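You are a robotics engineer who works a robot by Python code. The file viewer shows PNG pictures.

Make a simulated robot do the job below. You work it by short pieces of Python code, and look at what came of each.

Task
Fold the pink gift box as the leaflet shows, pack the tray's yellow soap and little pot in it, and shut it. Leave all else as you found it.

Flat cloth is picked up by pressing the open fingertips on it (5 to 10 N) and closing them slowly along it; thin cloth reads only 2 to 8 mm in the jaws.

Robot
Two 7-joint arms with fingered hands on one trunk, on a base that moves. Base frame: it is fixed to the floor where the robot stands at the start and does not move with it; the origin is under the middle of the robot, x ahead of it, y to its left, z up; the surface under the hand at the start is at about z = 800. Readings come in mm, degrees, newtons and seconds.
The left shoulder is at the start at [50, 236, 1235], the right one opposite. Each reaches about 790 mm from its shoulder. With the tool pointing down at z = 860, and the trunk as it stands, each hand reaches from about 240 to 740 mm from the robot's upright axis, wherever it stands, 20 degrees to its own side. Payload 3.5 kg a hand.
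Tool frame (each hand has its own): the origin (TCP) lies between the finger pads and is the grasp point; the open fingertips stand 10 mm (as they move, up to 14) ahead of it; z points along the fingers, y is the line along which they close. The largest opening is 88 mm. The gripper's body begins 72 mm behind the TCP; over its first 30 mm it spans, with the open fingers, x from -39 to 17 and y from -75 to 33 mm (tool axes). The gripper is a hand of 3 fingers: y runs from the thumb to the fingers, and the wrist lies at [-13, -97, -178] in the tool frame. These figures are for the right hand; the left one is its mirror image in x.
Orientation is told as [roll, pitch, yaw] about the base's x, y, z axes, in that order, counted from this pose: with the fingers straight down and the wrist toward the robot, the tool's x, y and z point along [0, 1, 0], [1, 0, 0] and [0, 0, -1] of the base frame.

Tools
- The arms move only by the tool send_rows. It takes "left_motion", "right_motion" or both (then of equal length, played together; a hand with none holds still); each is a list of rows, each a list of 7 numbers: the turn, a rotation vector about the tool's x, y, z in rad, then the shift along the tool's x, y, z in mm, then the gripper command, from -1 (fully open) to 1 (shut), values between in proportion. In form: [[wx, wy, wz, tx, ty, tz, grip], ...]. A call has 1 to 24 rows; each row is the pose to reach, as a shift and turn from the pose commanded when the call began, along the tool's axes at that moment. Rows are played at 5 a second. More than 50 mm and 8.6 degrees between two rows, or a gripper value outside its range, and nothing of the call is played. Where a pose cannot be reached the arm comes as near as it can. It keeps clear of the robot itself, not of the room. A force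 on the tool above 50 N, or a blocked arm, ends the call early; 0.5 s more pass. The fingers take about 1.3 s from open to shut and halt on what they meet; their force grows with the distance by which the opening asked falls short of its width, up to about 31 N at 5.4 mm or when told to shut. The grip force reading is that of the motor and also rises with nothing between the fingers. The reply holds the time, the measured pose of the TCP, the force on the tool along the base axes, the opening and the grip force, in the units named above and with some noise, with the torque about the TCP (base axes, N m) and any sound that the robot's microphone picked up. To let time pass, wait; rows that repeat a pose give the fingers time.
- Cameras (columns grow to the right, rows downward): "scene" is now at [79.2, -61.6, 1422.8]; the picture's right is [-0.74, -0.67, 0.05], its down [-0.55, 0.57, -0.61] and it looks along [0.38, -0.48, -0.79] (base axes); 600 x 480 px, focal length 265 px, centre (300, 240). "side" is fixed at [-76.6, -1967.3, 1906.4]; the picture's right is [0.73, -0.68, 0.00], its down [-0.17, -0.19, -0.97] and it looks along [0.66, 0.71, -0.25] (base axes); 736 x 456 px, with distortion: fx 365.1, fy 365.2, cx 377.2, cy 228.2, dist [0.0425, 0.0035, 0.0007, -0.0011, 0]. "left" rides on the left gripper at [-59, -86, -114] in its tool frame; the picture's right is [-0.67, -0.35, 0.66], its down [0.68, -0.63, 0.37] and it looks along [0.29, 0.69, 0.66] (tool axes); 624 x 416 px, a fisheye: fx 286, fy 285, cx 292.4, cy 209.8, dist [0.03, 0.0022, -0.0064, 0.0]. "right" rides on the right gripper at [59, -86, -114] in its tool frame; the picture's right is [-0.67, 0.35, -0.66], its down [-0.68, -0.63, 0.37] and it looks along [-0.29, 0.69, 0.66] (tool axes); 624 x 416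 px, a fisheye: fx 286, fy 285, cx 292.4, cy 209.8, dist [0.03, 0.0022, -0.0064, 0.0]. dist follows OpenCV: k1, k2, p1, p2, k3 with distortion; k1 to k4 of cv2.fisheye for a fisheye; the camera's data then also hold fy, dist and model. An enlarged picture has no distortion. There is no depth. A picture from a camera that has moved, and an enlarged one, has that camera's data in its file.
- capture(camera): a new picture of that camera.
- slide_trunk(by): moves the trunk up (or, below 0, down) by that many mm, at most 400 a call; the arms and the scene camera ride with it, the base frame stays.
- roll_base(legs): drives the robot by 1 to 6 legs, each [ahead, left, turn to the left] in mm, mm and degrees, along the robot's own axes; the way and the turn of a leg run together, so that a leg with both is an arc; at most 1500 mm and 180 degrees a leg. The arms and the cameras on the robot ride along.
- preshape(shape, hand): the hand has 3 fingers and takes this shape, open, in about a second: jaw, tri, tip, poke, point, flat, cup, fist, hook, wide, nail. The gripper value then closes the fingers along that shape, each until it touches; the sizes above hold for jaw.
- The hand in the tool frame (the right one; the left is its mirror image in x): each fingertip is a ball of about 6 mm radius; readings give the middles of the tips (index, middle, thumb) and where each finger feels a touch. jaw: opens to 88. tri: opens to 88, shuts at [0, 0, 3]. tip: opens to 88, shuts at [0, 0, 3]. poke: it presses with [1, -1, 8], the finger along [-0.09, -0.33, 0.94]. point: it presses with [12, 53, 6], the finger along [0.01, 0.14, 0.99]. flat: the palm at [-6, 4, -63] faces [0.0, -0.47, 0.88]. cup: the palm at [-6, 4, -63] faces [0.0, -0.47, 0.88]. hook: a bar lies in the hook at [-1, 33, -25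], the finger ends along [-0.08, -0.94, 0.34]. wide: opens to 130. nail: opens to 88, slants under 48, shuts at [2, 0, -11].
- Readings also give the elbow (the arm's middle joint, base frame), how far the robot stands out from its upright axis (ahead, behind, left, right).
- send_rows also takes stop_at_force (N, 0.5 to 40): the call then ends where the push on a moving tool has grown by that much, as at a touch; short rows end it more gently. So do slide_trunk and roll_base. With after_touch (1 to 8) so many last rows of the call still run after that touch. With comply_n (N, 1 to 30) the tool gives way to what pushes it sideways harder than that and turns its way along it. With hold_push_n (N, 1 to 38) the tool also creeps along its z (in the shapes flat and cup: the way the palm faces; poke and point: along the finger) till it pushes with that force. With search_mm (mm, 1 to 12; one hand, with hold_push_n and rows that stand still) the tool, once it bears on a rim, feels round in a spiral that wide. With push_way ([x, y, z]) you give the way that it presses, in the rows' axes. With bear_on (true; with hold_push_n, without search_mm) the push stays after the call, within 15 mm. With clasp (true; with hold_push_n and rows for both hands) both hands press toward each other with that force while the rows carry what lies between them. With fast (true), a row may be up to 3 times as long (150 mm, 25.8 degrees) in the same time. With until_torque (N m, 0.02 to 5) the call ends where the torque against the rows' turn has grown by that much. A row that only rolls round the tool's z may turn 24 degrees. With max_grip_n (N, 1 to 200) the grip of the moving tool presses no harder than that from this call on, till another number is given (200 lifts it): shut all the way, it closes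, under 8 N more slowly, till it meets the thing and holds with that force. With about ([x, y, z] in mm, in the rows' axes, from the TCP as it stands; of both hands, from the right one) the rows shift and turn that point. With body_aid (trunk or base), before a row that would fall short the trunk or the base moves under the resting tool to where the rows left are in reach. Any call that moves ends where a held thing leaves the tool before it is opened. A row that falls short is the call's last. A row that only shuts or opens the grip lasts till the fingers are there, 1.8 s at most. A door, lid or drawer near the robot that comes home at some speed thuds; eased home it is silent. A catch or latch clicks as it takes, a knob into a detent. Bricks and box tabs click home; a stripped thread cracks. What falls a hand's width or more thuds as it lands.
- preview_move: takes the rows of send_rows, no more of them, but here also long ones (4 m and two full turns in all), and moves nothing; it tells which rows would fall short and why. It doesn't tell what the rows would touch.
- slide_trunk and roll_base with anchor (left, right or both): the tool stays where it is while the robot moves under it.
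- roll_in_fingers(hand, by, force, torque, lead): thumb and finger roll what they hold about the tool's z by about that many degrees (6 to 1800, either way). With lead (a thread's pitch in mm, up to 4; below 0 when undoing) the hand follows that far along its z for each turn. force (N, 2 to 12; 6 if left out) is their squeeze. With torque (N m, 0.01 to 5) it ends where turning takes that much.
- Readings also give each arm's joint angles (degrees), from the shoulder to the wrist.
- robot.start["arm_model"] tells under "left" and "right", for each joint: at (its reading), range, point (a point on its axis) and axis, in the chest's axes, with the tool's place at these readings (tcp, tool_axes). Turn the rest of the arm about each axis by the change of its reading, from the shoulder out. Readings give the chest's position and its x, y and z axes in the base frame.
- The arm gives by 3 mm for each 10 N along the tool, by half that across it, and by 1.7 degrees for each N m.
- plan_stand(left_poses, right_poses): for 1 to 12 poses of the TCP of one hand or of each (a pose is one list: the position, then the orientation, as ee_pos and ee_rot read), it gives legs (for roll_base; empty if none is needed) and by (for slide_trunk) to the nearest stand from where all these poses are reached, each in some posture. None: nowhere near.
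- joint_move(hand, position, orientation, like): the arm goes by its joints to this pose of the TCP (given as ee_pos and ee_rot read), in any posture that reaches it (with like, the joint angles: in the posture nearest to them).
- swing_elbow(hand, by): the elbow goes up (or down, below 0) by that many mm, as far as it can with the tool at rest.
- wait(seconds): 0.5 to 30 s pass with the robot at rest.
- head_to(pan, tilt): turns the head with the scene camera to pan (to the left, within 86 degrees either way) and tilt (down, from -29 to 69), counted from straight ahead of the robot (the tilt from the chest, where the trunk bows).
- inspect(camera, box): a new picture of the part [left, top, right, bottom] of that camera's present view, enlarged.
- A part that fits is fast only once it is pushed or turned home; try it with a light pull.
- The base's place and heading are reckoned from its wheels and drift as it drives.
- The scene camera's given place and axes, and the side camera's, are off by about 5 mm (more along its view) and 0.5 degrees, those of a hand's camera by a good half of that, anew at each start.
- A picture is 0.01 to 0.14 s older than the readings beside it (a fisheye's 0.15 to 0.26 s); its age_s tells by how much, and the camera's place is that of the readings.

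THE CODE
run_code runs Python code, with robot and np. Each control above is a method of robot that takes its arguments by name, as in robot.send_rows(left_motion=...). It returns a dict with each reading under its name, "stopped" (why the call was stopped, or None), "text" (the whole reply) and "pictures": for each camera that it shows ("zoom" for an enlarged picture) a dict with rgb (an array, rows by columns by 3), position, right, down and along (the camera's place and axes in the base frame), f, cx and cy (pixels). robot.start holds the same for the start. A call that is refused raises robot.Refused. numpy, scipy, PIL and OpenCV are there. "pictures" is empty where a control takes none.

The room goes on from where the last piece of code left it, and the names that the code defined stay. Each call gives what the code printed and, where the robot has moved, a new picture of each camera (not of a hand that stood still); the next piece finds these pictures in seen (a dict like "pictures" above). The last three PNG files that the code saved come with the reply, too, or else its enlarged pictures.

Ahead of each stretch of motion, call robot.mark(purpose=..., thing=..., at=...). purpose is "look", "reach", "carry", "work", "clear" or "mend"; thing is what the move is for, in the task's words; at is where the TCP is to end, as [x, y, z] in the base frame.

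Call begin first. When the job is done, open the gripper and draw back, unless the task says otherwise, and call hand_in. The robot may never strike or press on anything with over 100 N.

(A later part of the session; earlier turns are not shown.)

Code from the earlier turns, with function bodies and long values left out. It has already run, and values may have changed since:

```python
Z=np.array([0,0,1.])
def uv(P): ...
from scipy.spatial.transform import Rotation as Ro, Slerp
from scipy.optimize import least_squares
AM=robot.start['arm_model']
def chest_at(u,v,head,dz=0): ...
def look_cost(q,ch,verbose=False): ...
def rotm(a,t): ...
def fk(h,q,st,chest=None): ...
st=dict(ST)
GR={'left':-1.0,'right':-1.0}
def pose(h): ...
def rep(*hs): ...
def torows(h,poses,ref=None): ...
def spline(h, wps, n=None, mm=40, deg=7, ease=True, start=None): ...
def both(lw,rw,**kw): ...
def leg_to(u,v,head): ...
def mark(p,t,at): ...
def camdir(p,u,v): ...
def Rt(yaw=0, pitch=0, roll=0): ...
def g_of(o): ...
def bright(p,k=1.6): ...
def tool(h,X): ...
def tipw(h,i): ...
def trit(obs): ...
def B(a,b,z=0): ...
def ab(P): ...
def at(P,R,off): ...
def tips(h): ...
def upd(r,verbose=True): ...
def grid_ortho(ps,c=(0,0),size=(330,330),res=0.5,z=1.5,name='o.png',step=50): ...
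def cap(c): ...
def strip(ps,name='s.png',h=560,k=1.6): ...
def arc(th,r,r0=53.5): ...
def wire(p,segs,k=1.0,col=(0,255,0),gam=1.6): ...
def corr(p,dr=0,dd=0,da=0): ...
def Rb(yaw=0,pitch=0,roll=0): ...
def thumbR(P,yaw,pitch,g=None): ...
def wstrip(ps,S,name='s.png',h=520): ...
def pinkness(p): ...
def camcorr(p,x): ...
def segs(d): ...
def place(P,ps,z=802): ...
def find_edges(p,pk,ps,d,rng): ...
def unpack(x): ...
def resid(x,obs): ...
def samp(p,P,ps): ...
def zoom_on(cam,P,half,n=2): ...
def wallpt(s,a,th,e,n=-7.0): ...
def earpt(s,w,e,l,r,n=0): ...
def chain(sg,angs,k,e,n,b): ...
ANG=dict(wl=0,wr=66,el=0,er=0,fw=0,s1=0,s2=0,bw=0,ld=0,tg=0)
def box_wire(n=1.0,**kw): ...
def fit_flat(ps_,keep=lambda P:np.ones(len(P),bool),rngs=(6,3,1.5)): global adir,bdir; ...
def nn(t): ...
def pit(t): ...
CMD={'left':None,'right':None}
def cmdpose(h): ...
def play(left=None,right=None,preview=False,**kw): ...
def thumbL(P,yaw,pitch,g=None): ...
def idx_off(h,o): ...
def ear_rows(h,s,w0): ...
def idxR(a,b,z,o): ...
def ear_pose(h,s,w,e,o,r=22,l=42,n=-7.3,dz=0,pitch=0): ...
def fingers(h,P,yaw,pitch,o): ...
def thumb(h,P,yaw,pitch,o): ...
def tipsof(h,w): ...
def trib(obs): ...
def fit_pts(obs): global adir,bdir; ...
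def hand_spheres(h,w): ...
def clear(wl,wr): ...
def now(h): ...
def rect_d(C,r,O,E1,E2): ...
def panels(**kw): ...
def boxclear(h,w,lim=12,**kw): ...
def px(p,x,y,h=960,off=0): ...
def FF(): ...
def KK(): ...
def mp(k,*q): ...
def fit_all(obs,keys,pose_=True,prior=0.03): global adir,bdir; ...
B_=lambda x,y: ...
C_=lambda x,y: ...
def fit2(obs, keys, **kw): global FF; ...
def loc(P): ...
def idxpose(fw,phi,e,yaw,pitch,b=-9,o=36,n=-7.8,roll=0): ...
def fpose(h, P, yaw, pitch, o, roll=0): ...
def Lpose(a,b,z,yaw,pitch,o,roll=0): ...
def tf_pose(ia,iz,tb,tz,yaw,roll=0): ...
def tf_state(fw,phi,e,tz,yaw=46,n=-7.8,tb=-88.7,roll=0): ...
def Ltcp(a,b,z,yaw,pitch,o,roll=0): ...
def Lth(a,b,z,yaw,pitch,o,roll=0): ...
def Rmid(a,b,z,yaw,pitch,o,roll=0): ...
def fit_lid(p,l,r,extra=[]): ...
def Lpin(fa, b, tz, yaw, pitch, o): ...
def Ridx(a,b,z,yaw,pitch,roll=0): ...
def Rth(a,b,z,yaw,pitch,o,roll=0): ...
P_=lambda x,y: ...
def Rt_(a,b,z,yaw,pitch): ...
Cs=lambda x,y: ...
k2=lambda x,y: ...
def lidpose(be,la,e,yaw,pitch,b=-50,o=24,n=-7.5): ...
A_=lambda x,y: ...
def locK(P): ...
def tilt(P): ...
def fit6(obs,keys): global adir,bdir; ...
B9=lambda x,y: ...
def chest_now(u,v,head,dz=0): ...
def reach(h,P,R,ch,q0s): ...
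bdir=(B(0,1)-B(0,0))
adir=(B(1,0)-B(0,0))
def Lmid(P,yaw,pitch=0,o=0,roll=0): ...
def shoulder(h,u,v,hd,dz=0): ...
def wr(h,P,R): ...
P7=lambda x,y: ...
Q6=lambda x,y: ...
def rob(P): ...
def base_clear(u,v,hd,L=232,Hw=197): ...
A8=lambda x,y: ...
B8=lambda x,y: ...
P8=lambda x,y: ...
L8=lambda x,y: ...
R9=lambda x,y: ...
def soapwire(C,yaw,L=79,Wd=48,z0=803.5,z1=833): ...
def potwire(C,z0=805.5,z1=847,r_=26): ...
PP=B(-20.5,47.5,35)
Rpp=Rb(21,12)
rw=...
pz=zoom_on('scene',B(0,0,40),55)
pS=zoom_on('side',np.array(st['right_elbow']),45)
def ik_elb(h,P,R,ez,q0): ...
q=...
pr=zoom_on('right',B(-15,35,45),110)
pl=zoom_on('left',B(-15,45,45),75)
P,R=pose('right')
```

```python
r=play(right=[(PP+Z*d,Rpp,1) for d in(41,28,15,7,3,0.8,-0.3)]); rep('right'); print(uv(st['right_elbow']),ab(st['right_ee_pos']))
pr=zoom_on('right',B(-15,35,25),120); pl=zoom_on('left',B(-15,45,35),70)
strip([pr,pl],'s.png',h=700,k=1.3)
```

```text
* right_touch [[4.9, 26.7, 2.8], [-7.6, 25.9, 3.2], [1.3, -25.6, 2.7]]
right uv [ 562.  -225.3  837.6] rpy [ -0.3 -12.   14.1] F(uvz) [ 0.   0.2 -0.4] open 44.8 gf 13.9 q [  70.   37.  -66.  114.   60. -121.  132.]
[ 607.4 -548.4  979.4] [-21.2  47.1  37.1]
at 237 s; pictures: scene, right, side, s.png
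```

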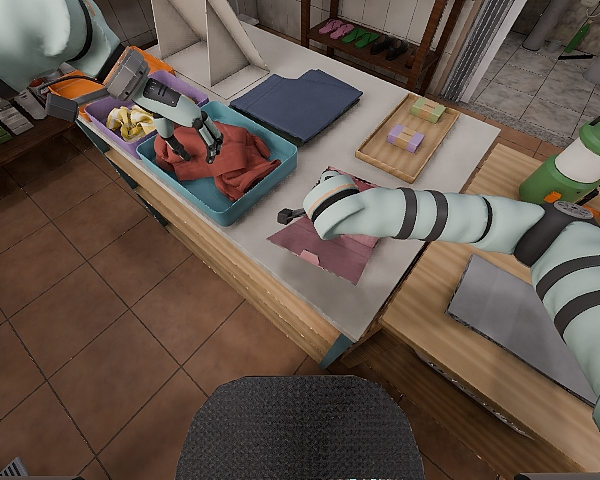

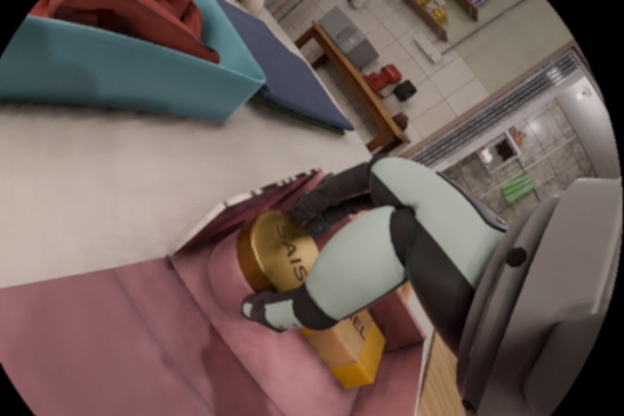

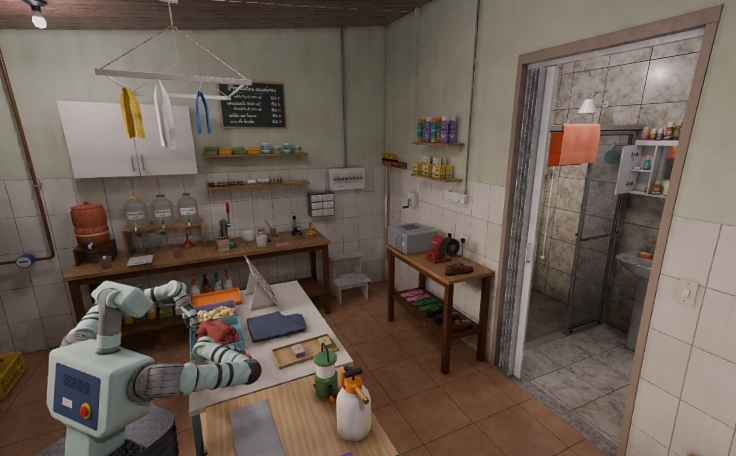

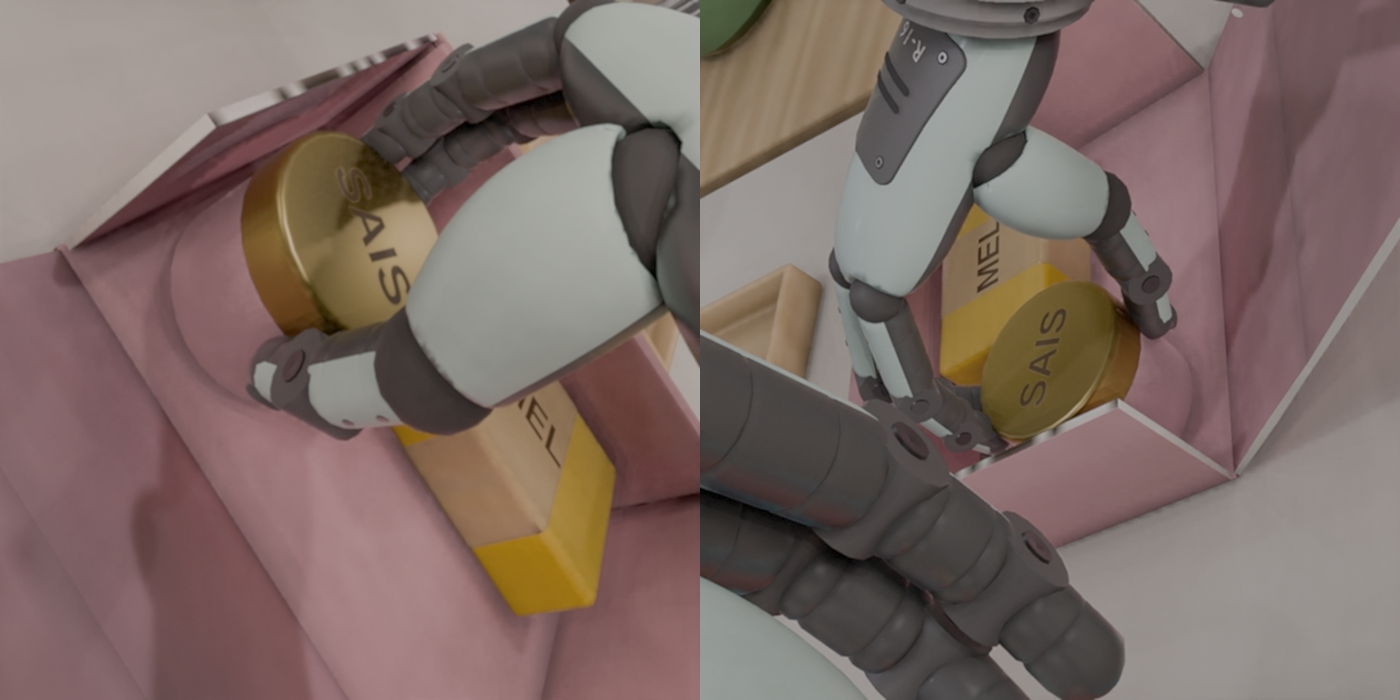

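```python
def Lm(be,la,e,roll,yaw=-92,o=24,n=-7.3,b=0):
    R=Rb(yaw,0,roll); return (at(chain(-1,[be,la,0],1,e,n,b),R,[8.6,o/2+5.5,3.0]),R,g_of(o))
R_=Rb(-90,0,15); print('left z axis in box axes',np.round([R_[:,2]@adir,R_[:,2]@bdir,R_[2,2]],2))
R_=Rb(90,0,25); print('right z axis',np.round([R_[:,2]@adir,R_[:,2]@bdir,R_[2,2]],2))
def Rback(gap,z=41,o=72,yaw=86.5,roll=25,b=0):
    R=Rb(yaw,0,roll); idx=R@np.array([5.3,o/2+5.6,2.8]); th=R@np.array([0,-o/2-6.3,2.4])
    amin=min(idx@adir,th@adir); return (B(57.55+6+gap-amin,b,z-idx[2]),R,g_of(o))
wb=Rback(1.0); print(ab(wb[0]),[ab(wb[0]+wb[1]@np.array(t_)) for t_ in[(5.3,41.6,2.8),(-9,41.6,3),(0,-42.3,2.4)]])
def sim(h,ws,q):
    out=[]
    for w in ws:
        for it in range(4):
            p,r_,pts=fk(h,q,st); e=np.r_[w[0]-p,Ro.from_matrix(w[1]@r_.T).as_rotvec()*200]
            J=np.array([np.r_[(fk(h,q+dq,st)[0]-p),Ro.from_matrix(fk(h,q+dq,st)[1]@r_.T).as_rotvec()*200]/0.1 for dq in np.eye(7)*0.1]).T
            q=q+J.T@np.linalg.solve(J@J.T+1e-3*np.eye(6),e)
        out.append((q.copy(),uv(fk(h,q,st)[2][3])))
    return out
o_=sim('right',rw,np.array([73.,36,-25,37,50,-53,30])); print('carry check',o_[-1][0].round(),o_[-1][1].round())
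GRs=GR['right']; GR['right']=g_of(64)
rw2=spline('right',[(PP+Z*52,Rpp,g_of(64)),(B(30,30,105),Rb(48,7,9),g_of(68)),(B(78,5,80),Rb(80,1,22),g_of(72)),Rback(4)],start=(PP,Rpp)); GR['right']=GRs
for w,(q,E) in zip(rw2,sim('right',rw2,np.array(st['right_joint angles']))): print(ab(w[0]).round(),q.round(),E.round(),boxclear('right',w,7))
```

```text
left z axis in box axes [ 0.3 -0.  -1. ]
right z axis [-0.4  0.  -0.9]
[68.1 -0.  41.3] [array([64.7, 41.9, 41. ]), array([77.6, 41.1, 34.8]), array([ 64.5, -42.2,  39.1])]
carry check [  51.   16.  -34.  116.   47. -138.  105.] [ 517. -530.  873.]
[-20.  47.  71.] [  73.   38.  -63.  116.   66. -125.  133.] [ 612. -544.  995.] {}
[-20.  47.  89.] [  74.   39.  -61.  117.   69. -125.  131.] [ 616. -545. 1005.] {}
[-14.  46.  95.] [  73.   43.  -59.  118.   66. -114.  120.] [ 624. -565. 1011.] {}
[ -2.  42. 100.] [  72.   48.  -56.  118.   65. -102.  108.] [ 630. -588. 1016.] {}
[ 13.  36. 104.] [ 70.  52. -53. 116.  66. -89.  94.] [ 635. -612. 1021.] {}
[ 27.  31. 105.] [ 68.  55. -50. 113.  70. -78.  79.] [ 637. -631. 1025.] {}
[ 39.  26. 104.] [ 68.  57. -49. 108.  78. -70.  64.] [ 638. -641. 1030.] {}
[ 51.  21. 102.] [ 68.  58. -48. 101.  89. -65.  48.] [ 639. -643. 1033.] {}
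[63. 16. 98.] [ 68.  57. -48.  94. 101. -65.  32.] [ 638. -639. 1031.] {}
[72. 12. 92.] [ 68.  55. -47.  86. 112. -68.  19.] [ 637. -631. 1027.] {}
[77.  7. 85.] [ 69.  53. -46.  79. 121. -74.  10.] [ 636. -619. 1022.] {}
[77.  4. 73.] [ 69.  50. -45.  73. 127. -79.   3.] [ 633. -607. 1015.] {}
[71. -0. 41.] [ 67.  47. -46.  67. 130. -83.  -3.] [ 627. -596. 1000.] {'front': (3.2, 17), 'earL': (6.6, 24), 'earR': (6.5, 17)}
at 237 s; pictures: none, as the robot has not moved
```

```python
stroke=[(37.3,0,104,14),(48,6,100,14),(60,14,90,14),(65,25,72,12),(67,38,56,9),(74,52,54,6),(80,68,53,3),(84,80,52,0)]
L0=Lm(37.3,0,104,14); L0=(L0[0]-adir*16-Z*3,L0[1],L0[2])
lw2=spline('left',[(L0[0]+Z*38-adir*8+bdir*45,L0[1],g_of(24)),L0],n=len(rw2))
lws=[Lm(*s_) for s_ in stroke]
res=sim('left',lw2+lws,np.array(st['left_joint angles']))
for i,(w,(q,E)) in enumerate(zip(lw2+lws,res)):
    k=i-len(lw2); an=dict(bw=stroke[k][0],ld=stroke[k][1]) if k>=0 else {}
    print(ab(w[0]).round(),q.round(),E.round(),boxclear('left',w,7,**an),clear(w,rw2[min(i,len(rw2)-1)]),boxclear('right',rw2[-1],15,**an).get('lid'))
wE=Lm(90,90,52,0); print(clear(wE,Rback(0)),boxclear('right',Rback(0),15,bw=90,ld=90,tg=90))
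```

```text
[-156.  220.  175.] [ 83.  69. -56. 101. 143. -83. -23.] [  64.   25. 1112.] {} (97, 20, 1) None
[-168.  203.  173.] [ 82.  70. -55. 106. 142. -81. -23.] [  57.   25. 1111.] {} (80, 20, 1) None
[-181.  185.  171.] [ 81.  71. -55. 110. 140. -79. -24.] [  51.   26. 1110.] {} (82, 20, 1) None
[-193.  166.  167.] [ 80.  71. -54. 115. 139. -77. -24.] [  48.   26. 1107.] {} (94, 27, 1) None
[-203.  147.  162.] [ 79.  71. -53. 119. 136. -76. -25.] [  49.   26. 1103.] {} (114, 27, 1) None
[-212.  128.  156.] [ 78.  70. -53. 123. 134. -74. -25.] [  52.   26. 1098.] {} (140, 27, 1) None
[-218.  109.  149.] [ 78.  68. -54. 126. 131. -73. -25.] [  60.   25. 1092.] {} (166, 27, 0) None
[-221.   90.  141.] [ 77.  66. -54. 128. 128. -72. -26.] [  70.   24. 1084.] {} (193, 27, 0) None
[-222.   73.  133.] [ 77.  63. -55. 129. 125. -71. -26.] [  83.   22. 1076.] {} (219, 27, 0) None
[-221.   57.  125.] [ 77.  60. -57. 129. 121. -71. -25.] [  97.   19. 1068.] {} (239, 27, 0) None
[-219.   42.  114.] [ 77.  57. -58. 130. 117. -70. -23.] [ 110.   15. 1059.] {} (254, 27, 0) None
[-216.   29.  102.] [ 77.  54. -60. 129. 113. -69. -21.] [ 122.   11. 1050.] {} (263, 27, 0) None
[-213.   18.   90.] [ 76.  52. -62. 129. 109. -68. -19.] [ 132.    6. 1040.] {} (260, 27, 0) None
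[-197.   18.   93.] [ 77.  50. -62. 125. 111. -69. -21.] [ 142.    3. 1042.] {'lid': (-4.9, 30), 'tongue': (-6.3, 30)} (244, 27, 0) None
[-168.   18.  121.] [ 82.  48. -61. 119. 117. -71. -23.] [ 163.   -3. 1060.] {'lid': (-5.5, 30), 'tongue': (-5.7, 30)} (213, 27, 0) None
[-125.   18.  135.] [ 86.  43. -60. 108. 122. -74. -27.] [ 190.  -15. 1068.] {'lid': (-1.8, 31), 'tongue': (-1.2, 29)} (172, 27, 0) None
[-96.  18. 125.] [ 87.  38. -61.  99. 125. -77. -30.] [ 211.  -29. 1064.] {'lid': (-1.8, 31), 'tongue': (6.5, 27)} (144, 27, 0) None
[-80.  18. 111.] [ 88.  34. -63.  91. 128. -79. -33.] [ 226.  -41. 1059.] {'lid': (-1.8, 31)} (130, 27, 0) None
[-55.  18. 105.] [ 90.  29. -64.  80. 132. -83. -36.] [ 248.  -59. 1061.] {'lid': (-1.6, 31)} (109, 27, 0) None
[-34.  18.  94.] [ 91.  24. -64.  69. 136. -87. -39.] [ 268.  -81. 1059.] {'lid': (-1.4, 31)} (93, 26, 0) None
[-23.  18.  82.] [ 92.  20. -65.  60. 139. -91. -41.] [ 283.  -99. 1057.] {'lid': (-1.2, 31)} (84, 17, 24) None
(66, 17, 24) {'front': (-0.8, 17), 'inner': (5.1, 17), 'earL': (2.6, 24), 'earR': (2.5, 17), 'lid': (8.1, 23)}
at 237 s; pictures: none, as the robot has not moved
```

```python
P2=PP-Z*2.3
r=play(right=[(P2,Rpp,1)]); rep('right')
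mark('clear','little pot',PP+Z*52)
r=play(right=[(P2,Rpp,g_of(64))]); rep('right'); print(st['right_touch'],st['right_fingertips'])
pr=zoom_on('right',B(-15,35,25),120); pl=zoom_on('left',B(-15,45,35),70)
strip([pr,pl],'s.png',h=700,k=1.3)
```

```text
* right_touch [[5.0, 27.1, 3.1], [-8.3, 26.6, 2.9], [1.3, -24.2, 2.4]]
right uv [ 560.6 -225.7  835.1] rpy [  0.2 -11.9  13.5] F(uvz) [-1.  -0.   7.4] open 44.8 gf 13.9 q [  70.   37.  -66.  114.   60. -121.  132.]
  * left_mean force [0.15, 0.09, -0.09]
  * right_mean force [0.09, 0.0, -0.01]
right uv [ 562.9 -226.3  837.3] rpy [  0.2 -11.8  13.5] F(uvz) [-0.2  0.6  0.4] open 65.9 gf 0.0 q [  70.   37.  -66.  114.   60. -121.  132.]
None [[6.0, 38.9, 3.8], [-8.7, 37.1, 4.4], [0.5, -39.0, 3.3]]
at 239 s; pictures: scene, right, side, s.png
```

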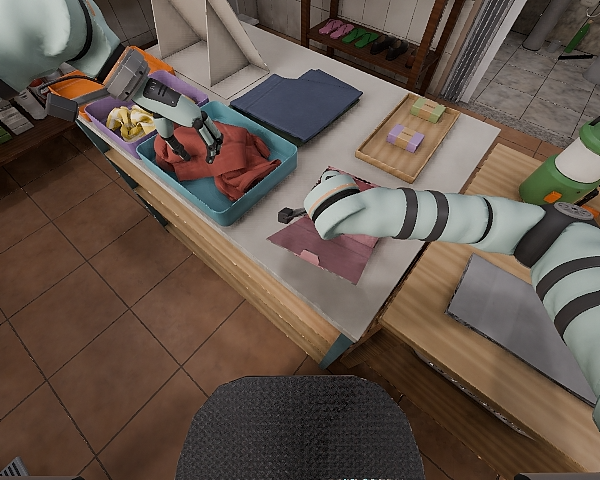

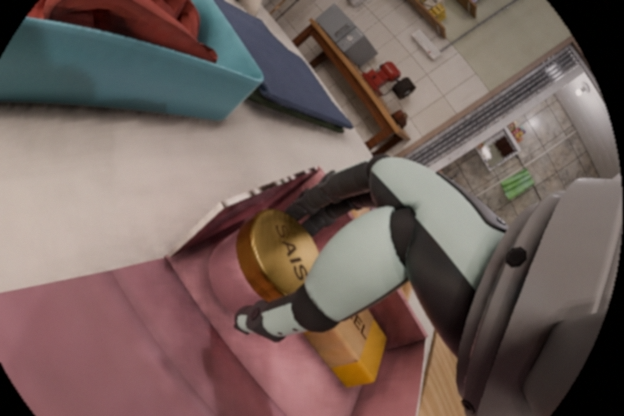

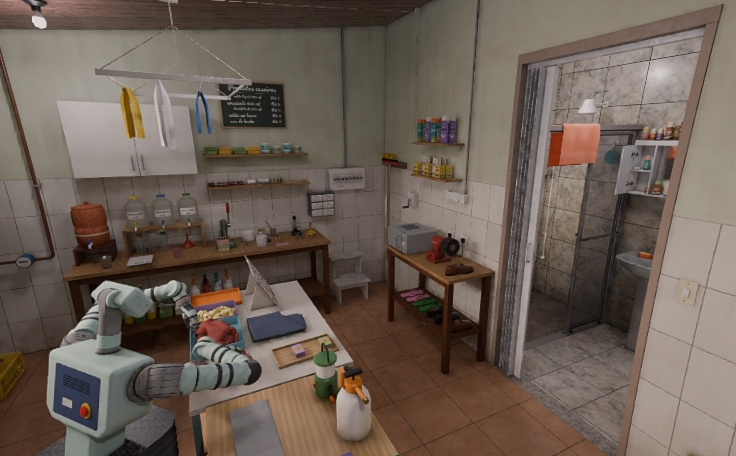

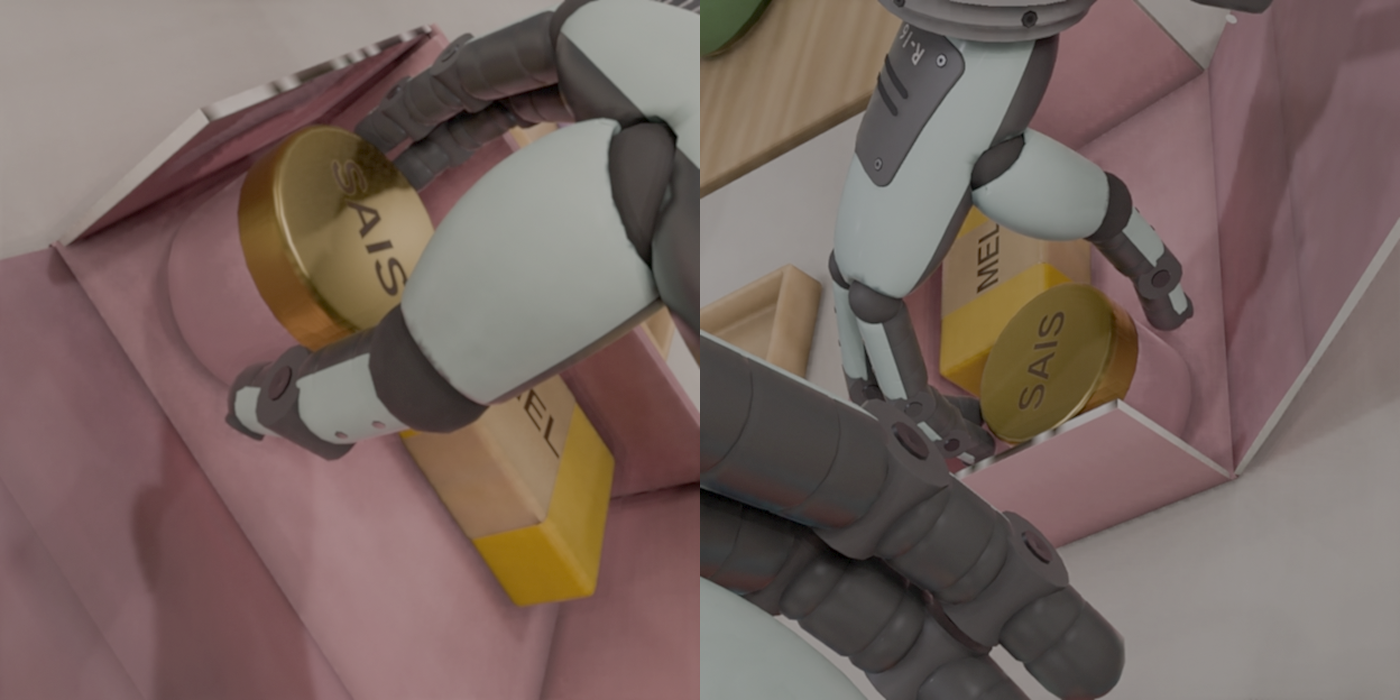

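```python
t=robot.preview_move(right_motion=[[0,0,0,0,0,0,GR['right']]]); print({k:v for k,v in t.items() if k!='pictures'})
print(uv(cmdpose('right')[0]),uv(pose('right')[0]))
```

```text
{'stopped': None, 'text': 'every row is in reach\nright fingertips at the last pose, as now bent (base frame): [[506.0, -369.0, 836.0], [508.0, -383.0, 835.0], [433.0, -392.0, 820.0]]', 'every row is in reach': '', 'right fingertips at the last pose, as now bent (base frame)': [[506.0, -369.0, 836.0], [508.0, -383.0, 835.0], [433.0, -392.0, 820.0]]}
[ 562.9 -226.3  837.3] [ 562.9 -226.3  837.3]
at 239 s; pictures: scene, side
```

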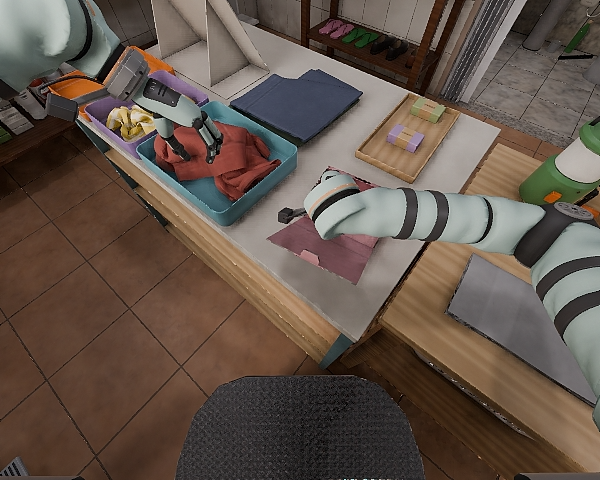

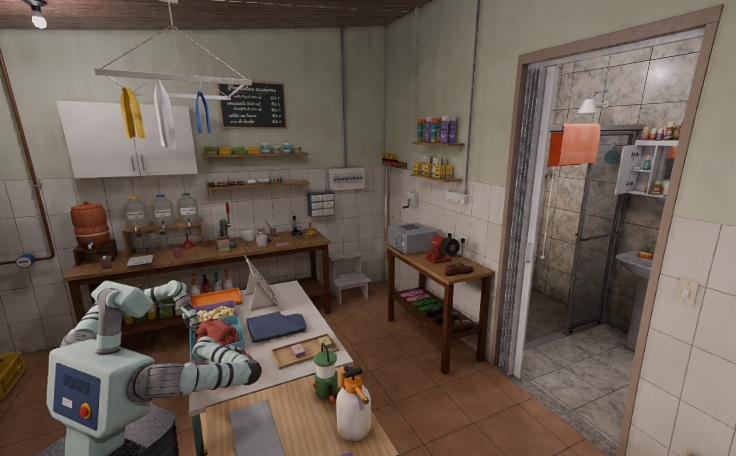

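```python
print([tipw('right',i).round(1) for i in range(3)])
def cmd_from_preview(h):
    t=robot.preview_move(**{h+'_motion':[[0,0,0,0,0,0,GR[h]]]})
    T=np.array([v for k,v in t.items() if 'fingertips at' in k][0]); Tm=np.array([tipw(h,i) for i in range(3)])
    return (T-Tm).mean(0)
print('right',uv(cmd_from_preview('right')),'left',uv(cmd_from_preview('left')))
print(uv(CMD['right'][0]), uv(fk('right',np.array(st['right_joint angles']),st)[0]), uv(fk('left',np.array(st['left_joint angles']),st)[0]), uv(pose('left')[0]))
```

```text
[array([ 505.9, -369.4,  841.6]), array([ 507.7, -384.1,  840.6]), array([ 432.9, -392.6,  826.1])]
right [-0.   0.7 -5.7] left [-0.5 -1.3 -1. ]
[ 562.6 -224.8  833.2] [ 559.3 -226.3  839.5] [403.5 -63.6 977.8] [407.9 -62.5 975.6]
at 239 s; pictures: scene, side
```

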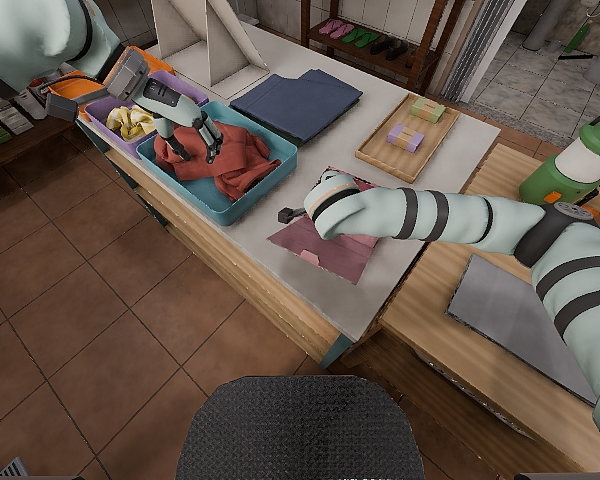

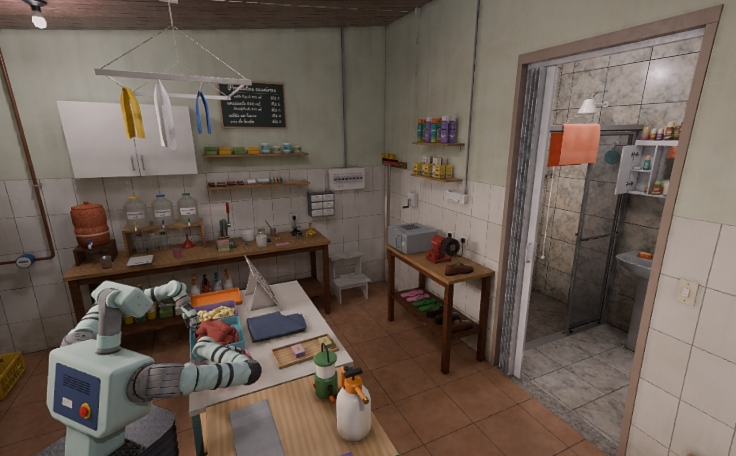

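```python
_cmdpose_old=cmdpose
def cmdpose(h):
    P,R=pose(h); return P+cmd_from_preview(h),R
GR['right']=g_of(64)
rw2=spline('right',[(PP+Z*50,Rpp,g_of(64)),(B(30,30,103),Rb(48,7,9),g_of(68)),(B(78,5,76),Rb(80,1,22),g_of(72)),(Rback(5)[0]+Z*12,Rback(5)[1],g_of(72)),Rback(1.5)],mm=30)
n=len(rw2)
lw2=spline('left',[(L0[0]+Z*38-adir*8+bdir*45,L0[1],g_of(24)),L0],n=n)
for a,b in zip(lw2,rw2): print(ab(a[0]).round(),ab(b[0]).round(),clear(a,b)[0],boxclear('left',a,7),boxclear('right',b,6))
t=play(left=lw2,right=rw2,preview=True)
if 'every row is in reach' in t:
    mark('reach','pink gift box lid',L0[0])
    r=play(left=lw2,right=rw2); rep(); print(uv(st['right_elbow']),[ab(tipw('right',i)) for i in range(3)],ab(tipw('left',1)))
    print('cmd-meas',uv(cmd_from_preview('right')),uv(cmd_from_preview('left')))
    pz=zoom_on('scene',B(-40,0,40),72); pr=zoom_on('right',B(54,0,54),110); pl=zoom_on('left',tipw('left',1),110)
    wstrip([pz,pr,pl],box_wire(0),'s.png',h=600)
```

```text
[-155.  221.  175.] [-21.  47.  63.] 100 {} {}
[-167.  205.  174.] [-21.  47.  84.] 79 {} {}
[-178.  189.  171.] [-18.  47.  91.] 77 {} {}
[-189.  172.  168.] [-8. 44. 96.] 86 {} {}
[-200.  154.  164.] [  6.  39. 100.] 103 {} {}
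[-208.  136.  158.] [ 21.  33. 103.] 128 {} {}
[-215.  118.  152.] [ 33.  29. 103.] 154 {} {}
[-220.  101.  145.] [ 46.  24. 101.] 180 {} {}
[-222.   84.  138.] [58. 19. 97.] 207 {} {}
[-222.   68.  131.] [68. 14. 91.] 230 {} {}
[-220.   54.  123.] [75.  9. 84.] 248 {} {}
[-218.   40.  112.] [78.  5. 76.] 261 {} {}
[-216.   28.  101.] [74.  1. 61.] 265 {} {'front': (5.9, 17)}
[-213.   18.   90.] [69. -0. 41.] 258 {} {'front': (0.7, 17), 'earL': (4.1, 24), 'earR': (4.0, 17)}
every row is in reach
left uv [ 377.7 -287.   890.9] rpy [ 14.    0.2 -99.2] F(uvz) [ 0.4 -0.4 -0.4] open 25.3 gf 0.0 q [ 75.  52. -61. 130. 110. -69. -19.]
right uv [ 660.6 -254.4  844.1] rpy [24.9 -0.3 79.5] F(uvz) [ 0.2 -0.  -0.1] open 73.0 gf 0.0 q [ 67.  46. -43.  69. 128. -84.  -1.]
[ 624.7 -597.6  997.4] [array([67.1, 42.9, 41.8]), array([79.4, 42.7, 36. ]), array([ 66.6, -41.4,  40.7])] [-205.1    1.5   89.4]
cmd-meas [-2.4 -0.5 -2.3] [ 0.1 -0.9 -0.4]
at 243 s; pictures: scene, right, left, side, s.png
```

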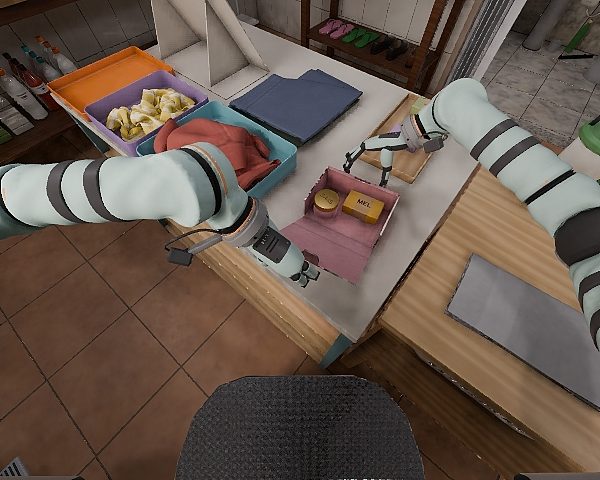

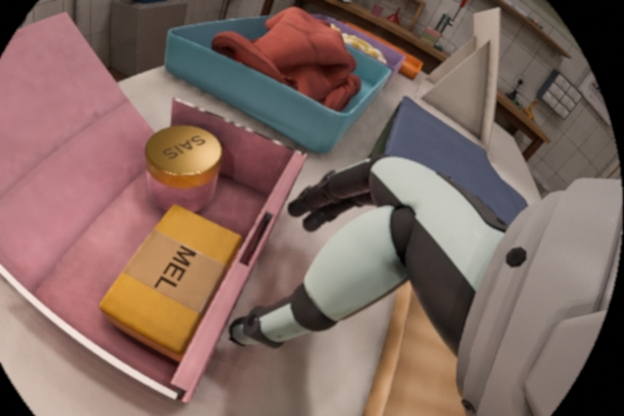

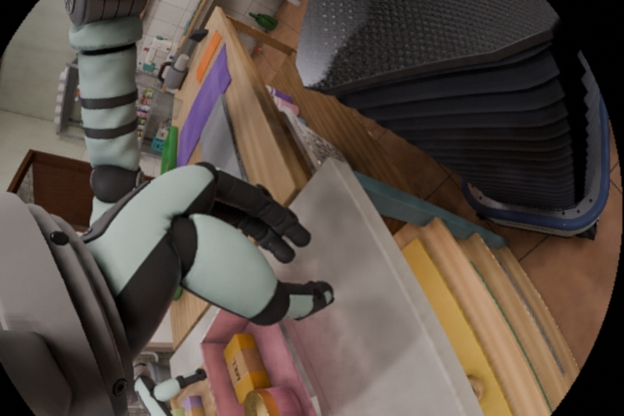

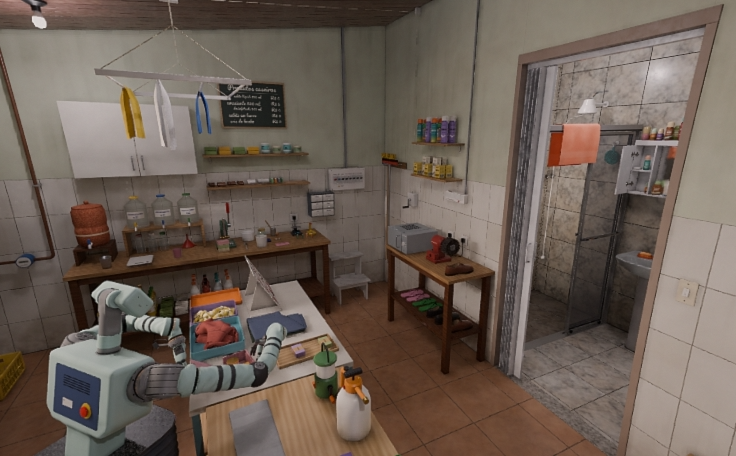

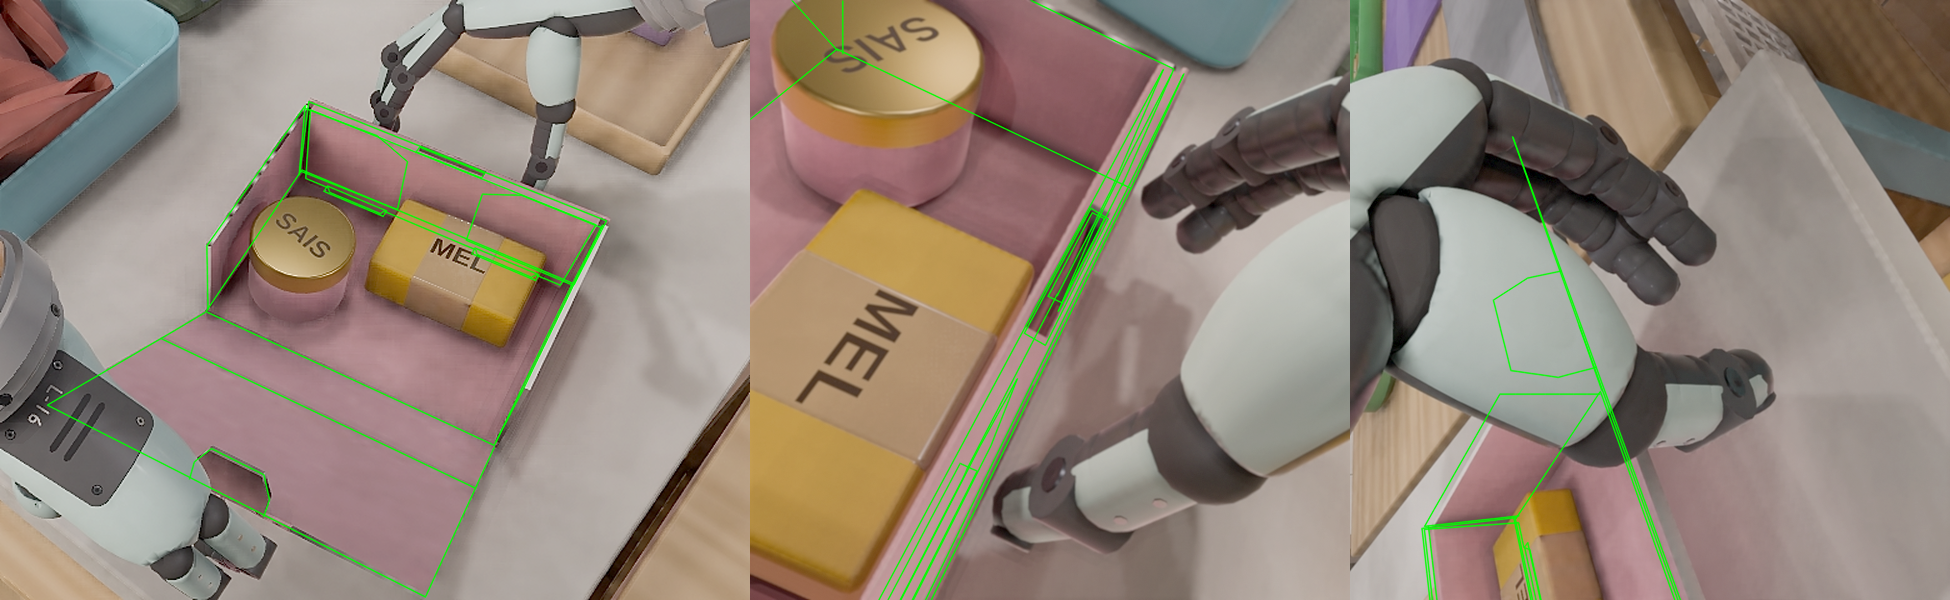

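```python
lw3=spline('left',[Lm(*s_) for s_ in stroke[:6]],mm=19,start=cmdpose('left'))
PRc,RRc=cmdpose('right'); n=len(lw3)
rw3=[(PRc-adir*2.0*min(1,(i+1)/4),RRc,GR['right']) for i in range(n)]
print(n,[tuple(ab(w[0])[[0,2]].round()) for w in lw3])
mark('work','pink gift box lid',lw3[-1][0])
r=play(left=lw3,right=rw3); rep(); print(st['left_touch'],st['right_touch'],ab(tipw('left',1)))
ANG.update(bw=74,ld=52)
pz=zoom_on('scene',B(-10,0,70),62); pr=zoom_on('right',B(10,0,80),150); ps_=zoom_on('side',B(-10,0,60),28)
wstrip([pz,pr],box_wire(0),'s.png',h=760); strip([ps_],'s2.png',h=600,k=1.3)
```

```text
11 [(np.float64(-200.0), np.float64(92.0)), (np.float64(-188.0), np.float64(100.0)), (np.float64(-177.0), np.float64(113.0)), (np.float64(-163.0), np.float64(123.0)), (np.float64(-146.0), np.float64(131.0)), (np.float64(-128.0), np.float64(135.0)), (np.float64(-110.0), np.float64(132.0)), (np.float64(-94.0), np.float64(124.0)), (np.float64(-82.0), np.float64(112.0)), (np.float64(-69.0), np.float64(107.0)), (np.float64(-55.0), np.float64(105.0))]
  * left_touch [None, [11.8, 16.2, 8.8], None]
  * right_touch [[8.8, 43.0, 6.3], None, [3.7, -43.0, 4.8]]
left uv [ 533.8 -260.   906.1] rpy [  5.6  -0.1 -99.2] F(uvz) [-3.2 -0.3  1.8] open 25.2 gf 0.1 q [ 89.  30. -62.  81. 132. -84. -35.]
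right uv [ 657.8 -254.8  842. ] rpy [24.9 -0.3 79.5] F(uvz) [1.9 0.7 0.5] open 72.2 gf 0.0 q [ 66.  46. -43.  70. 128. -84.  -1.]
[None, [11.8, 16.2, 8.8], None] [[8.8, 43.0, 6.3], None, [3.7, -43.0, 4.8]] [-47.    0.3 103.4]
at 246 s; pictures: scene, left, side, s.png, s2.png
```

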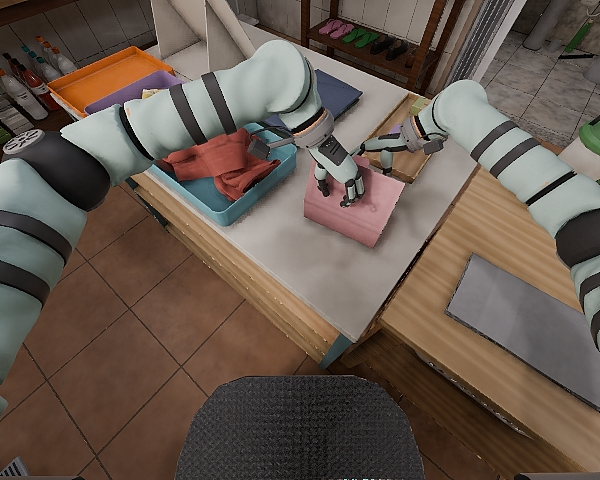

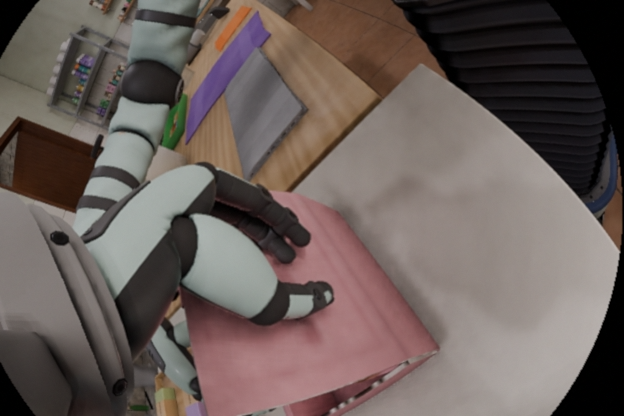

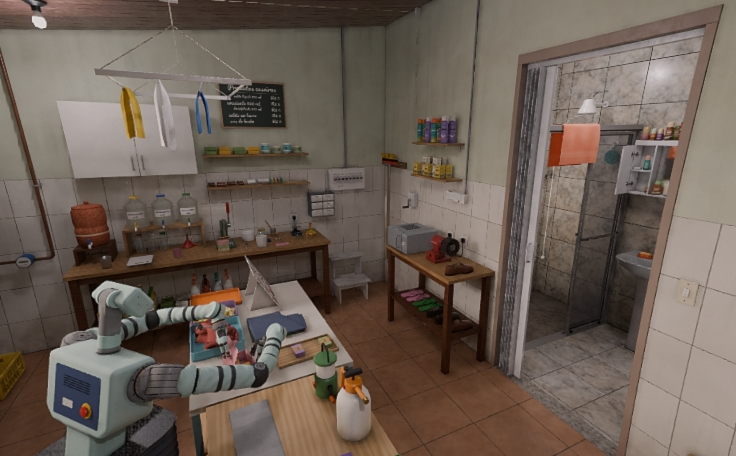

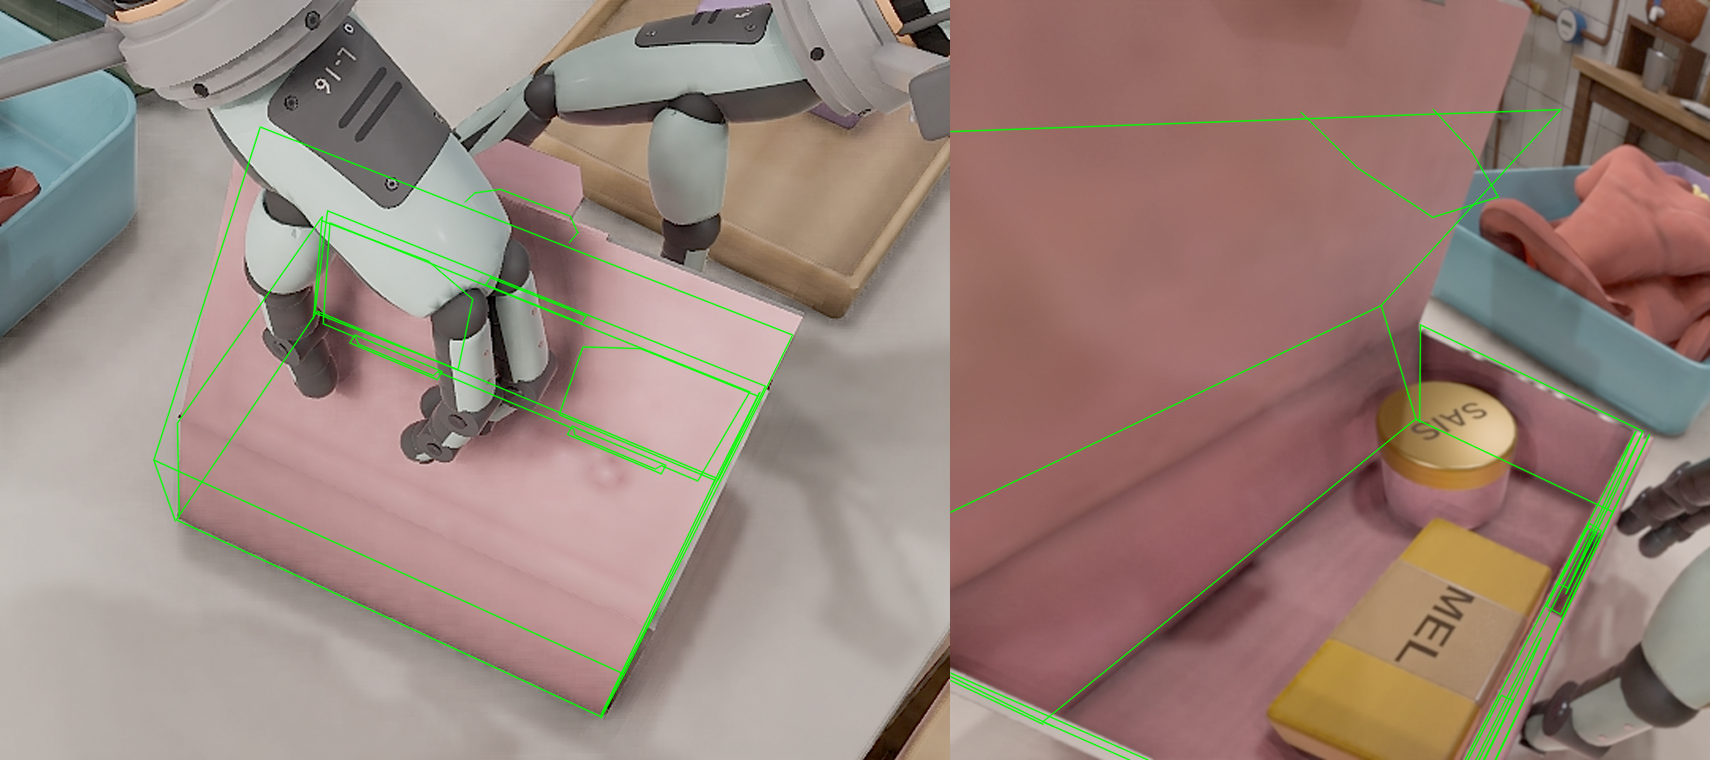

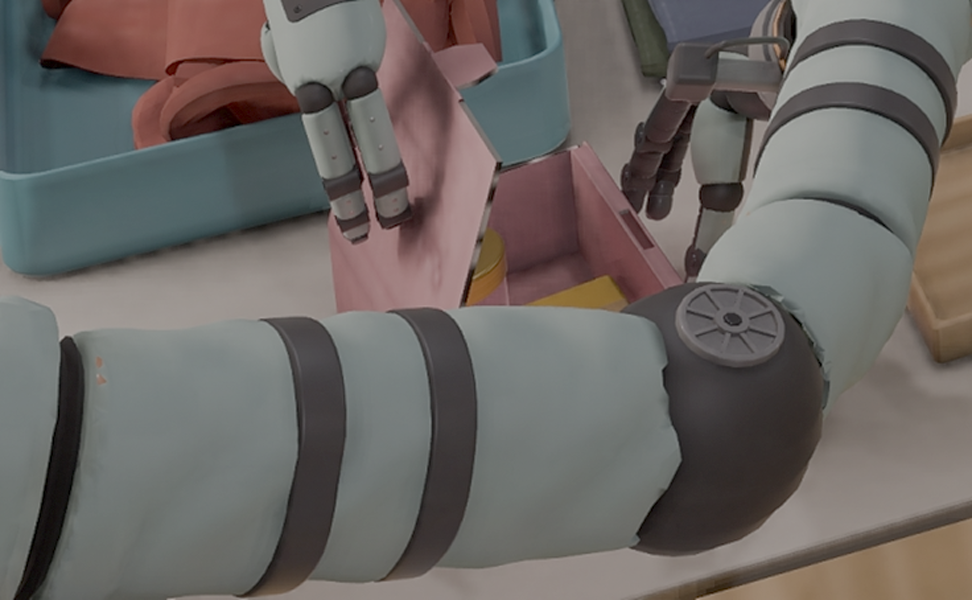

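```python
ANG.update(bw=90,ld=22)
P7=lambda x,y:px(pz,x,y,760); Q7=lambda x,y:px(pr,x,y,760,950)
obs=[(pz,P7(803,316),('K',1,109.5,-1.2,-81.7)),(pz,P7(180,417),('K',1,0,-1,81.7)),(pz,P7(652,629),('K',1,0,-1,-81.7)),(pz,P7(604,716),('B',-57.5,-81.7,0.5)),(pz,P7(178,519),('B',-57.5,81.7,0.5)),(pz,P7(579,167),('K',2,18.7,-1.2,-11)),(pz,P7(514,140),('K',2,18.7,-1.2,11)),
(pr,Q7(1529,8),('K',1,109.5,1.2,81.7)),(pr,Q7(1420,326),('K',1,0,1,81.7)),(pr,Q7(1652,436),('F',0,54.6,-1.2,82.3))]
fit_all(obs,['bw','ld','tg']); print(locK(tipw('left',1)),ab(tipw('left',1)),[ab(tipw('right',i)) for i in(0,2)])
print(uv(cmd_from_preview('left')),uv(cmd_from_preview('right')))
```

```text
pose [ 592.9 -268.5   10.5] {'bw': 91.6, 'ld': 16.5, 'tg': 67.7}
[1.6 1.2 0.9 0.5 1.  0.5 2.3 2.5 2.3 1. ]
(np.float64(45.6), np.float64(-7.8)) [-48.5   1.5 103.4] [array([62.9, 43.6, 39.7]), array([ 63.9, -39.9,  39.1])]
[ 0.8  0.2 -0.3] [-1.5 -0.4 -0.4]
at 246 s; pictures: scene, side
```

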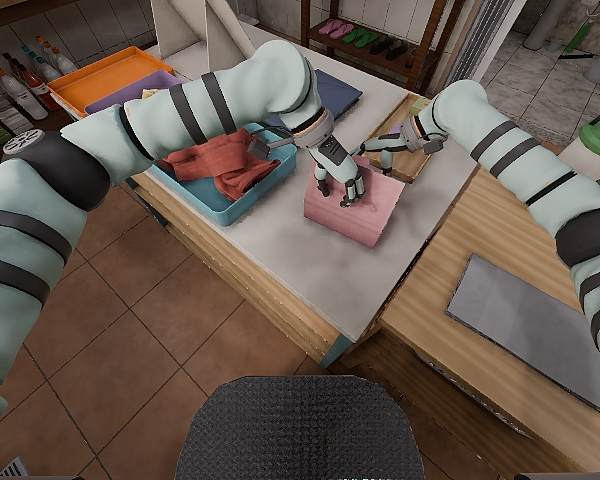

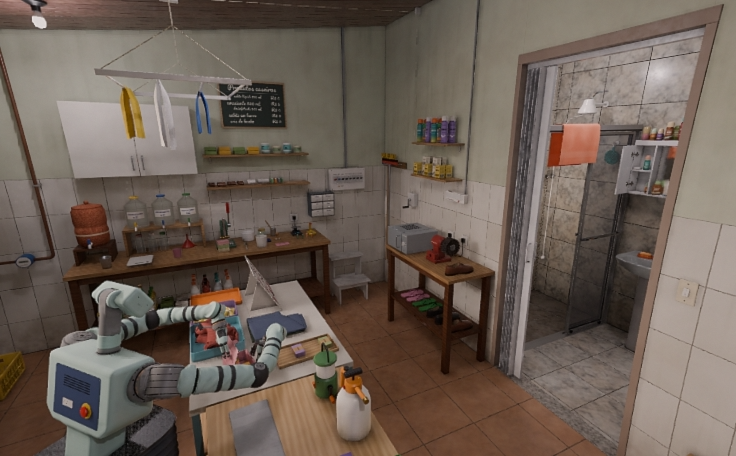

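```python
st2=[(91,30,45.2,5),(90,45,44.3,4),(88,61,43.3,2),(85,78,42.3,0)]
lw4=spline('left',[Lm(*s_,n=-7.0) for s_ in st2],mm=9,start=cmdpose('left'))
print([tuple(ab(w[0])[[0,2]].round().tolist()) for w in lw4])
mark('work','pink gift box lid',lw4[-1][0])
r=play(left=lw4); rep(); print(st['left_touch'],st['right_touch'],ab(tipw('left',1)))
ANG.update(bw=85,ld=78,tg=75)
pz=zoom_on('scene',B(0,0,60),55); pr=zoom_on('right',B(30,0,70),130); pl=zoom_on('left',B(-30,50,50),150)
wstrip([pz,pr,pl],box_wire(0),'s.png',h=600)
```

```text
[(-51.0, 104.0), (-45.0, 101.0), (-39.0, 97.0), (-34.0, 91.0), (-32.0, 85.0), (-31.0, 79.0)]
  * left_touch [None, [13.9, 16.8, 9.8], None]
  * right_touch [[10.0, 42.4, 6.6], None, [5.7, -44.7, 5.3]]
left uv [ 559.8 -255.9  881.8] rpy [  0.4  -0.1 -98.7] F(uvz) [-0.5  0.5  2.8] open 25.1 gf 0.1 q [ 90.  22. -64.  65. 137. -90. -39.]
right uv [ 658.  -255.1  841.6] rpy [24.9 -0.3 79.6] F(uvz) [1.9 0.6 0.8] open 71.9 gf 0.1 q [ 66.  46. -43.  70. 128. -84.  -1.]
[None, [13.9, 16.8, 9.8], None] [[10.0, 42.4, 6.6], None, [5.7, -44.7, 5.3]] [-20.9  -0.1  78.7]
at 248 s; pictures: scene, left, side, s.png
```

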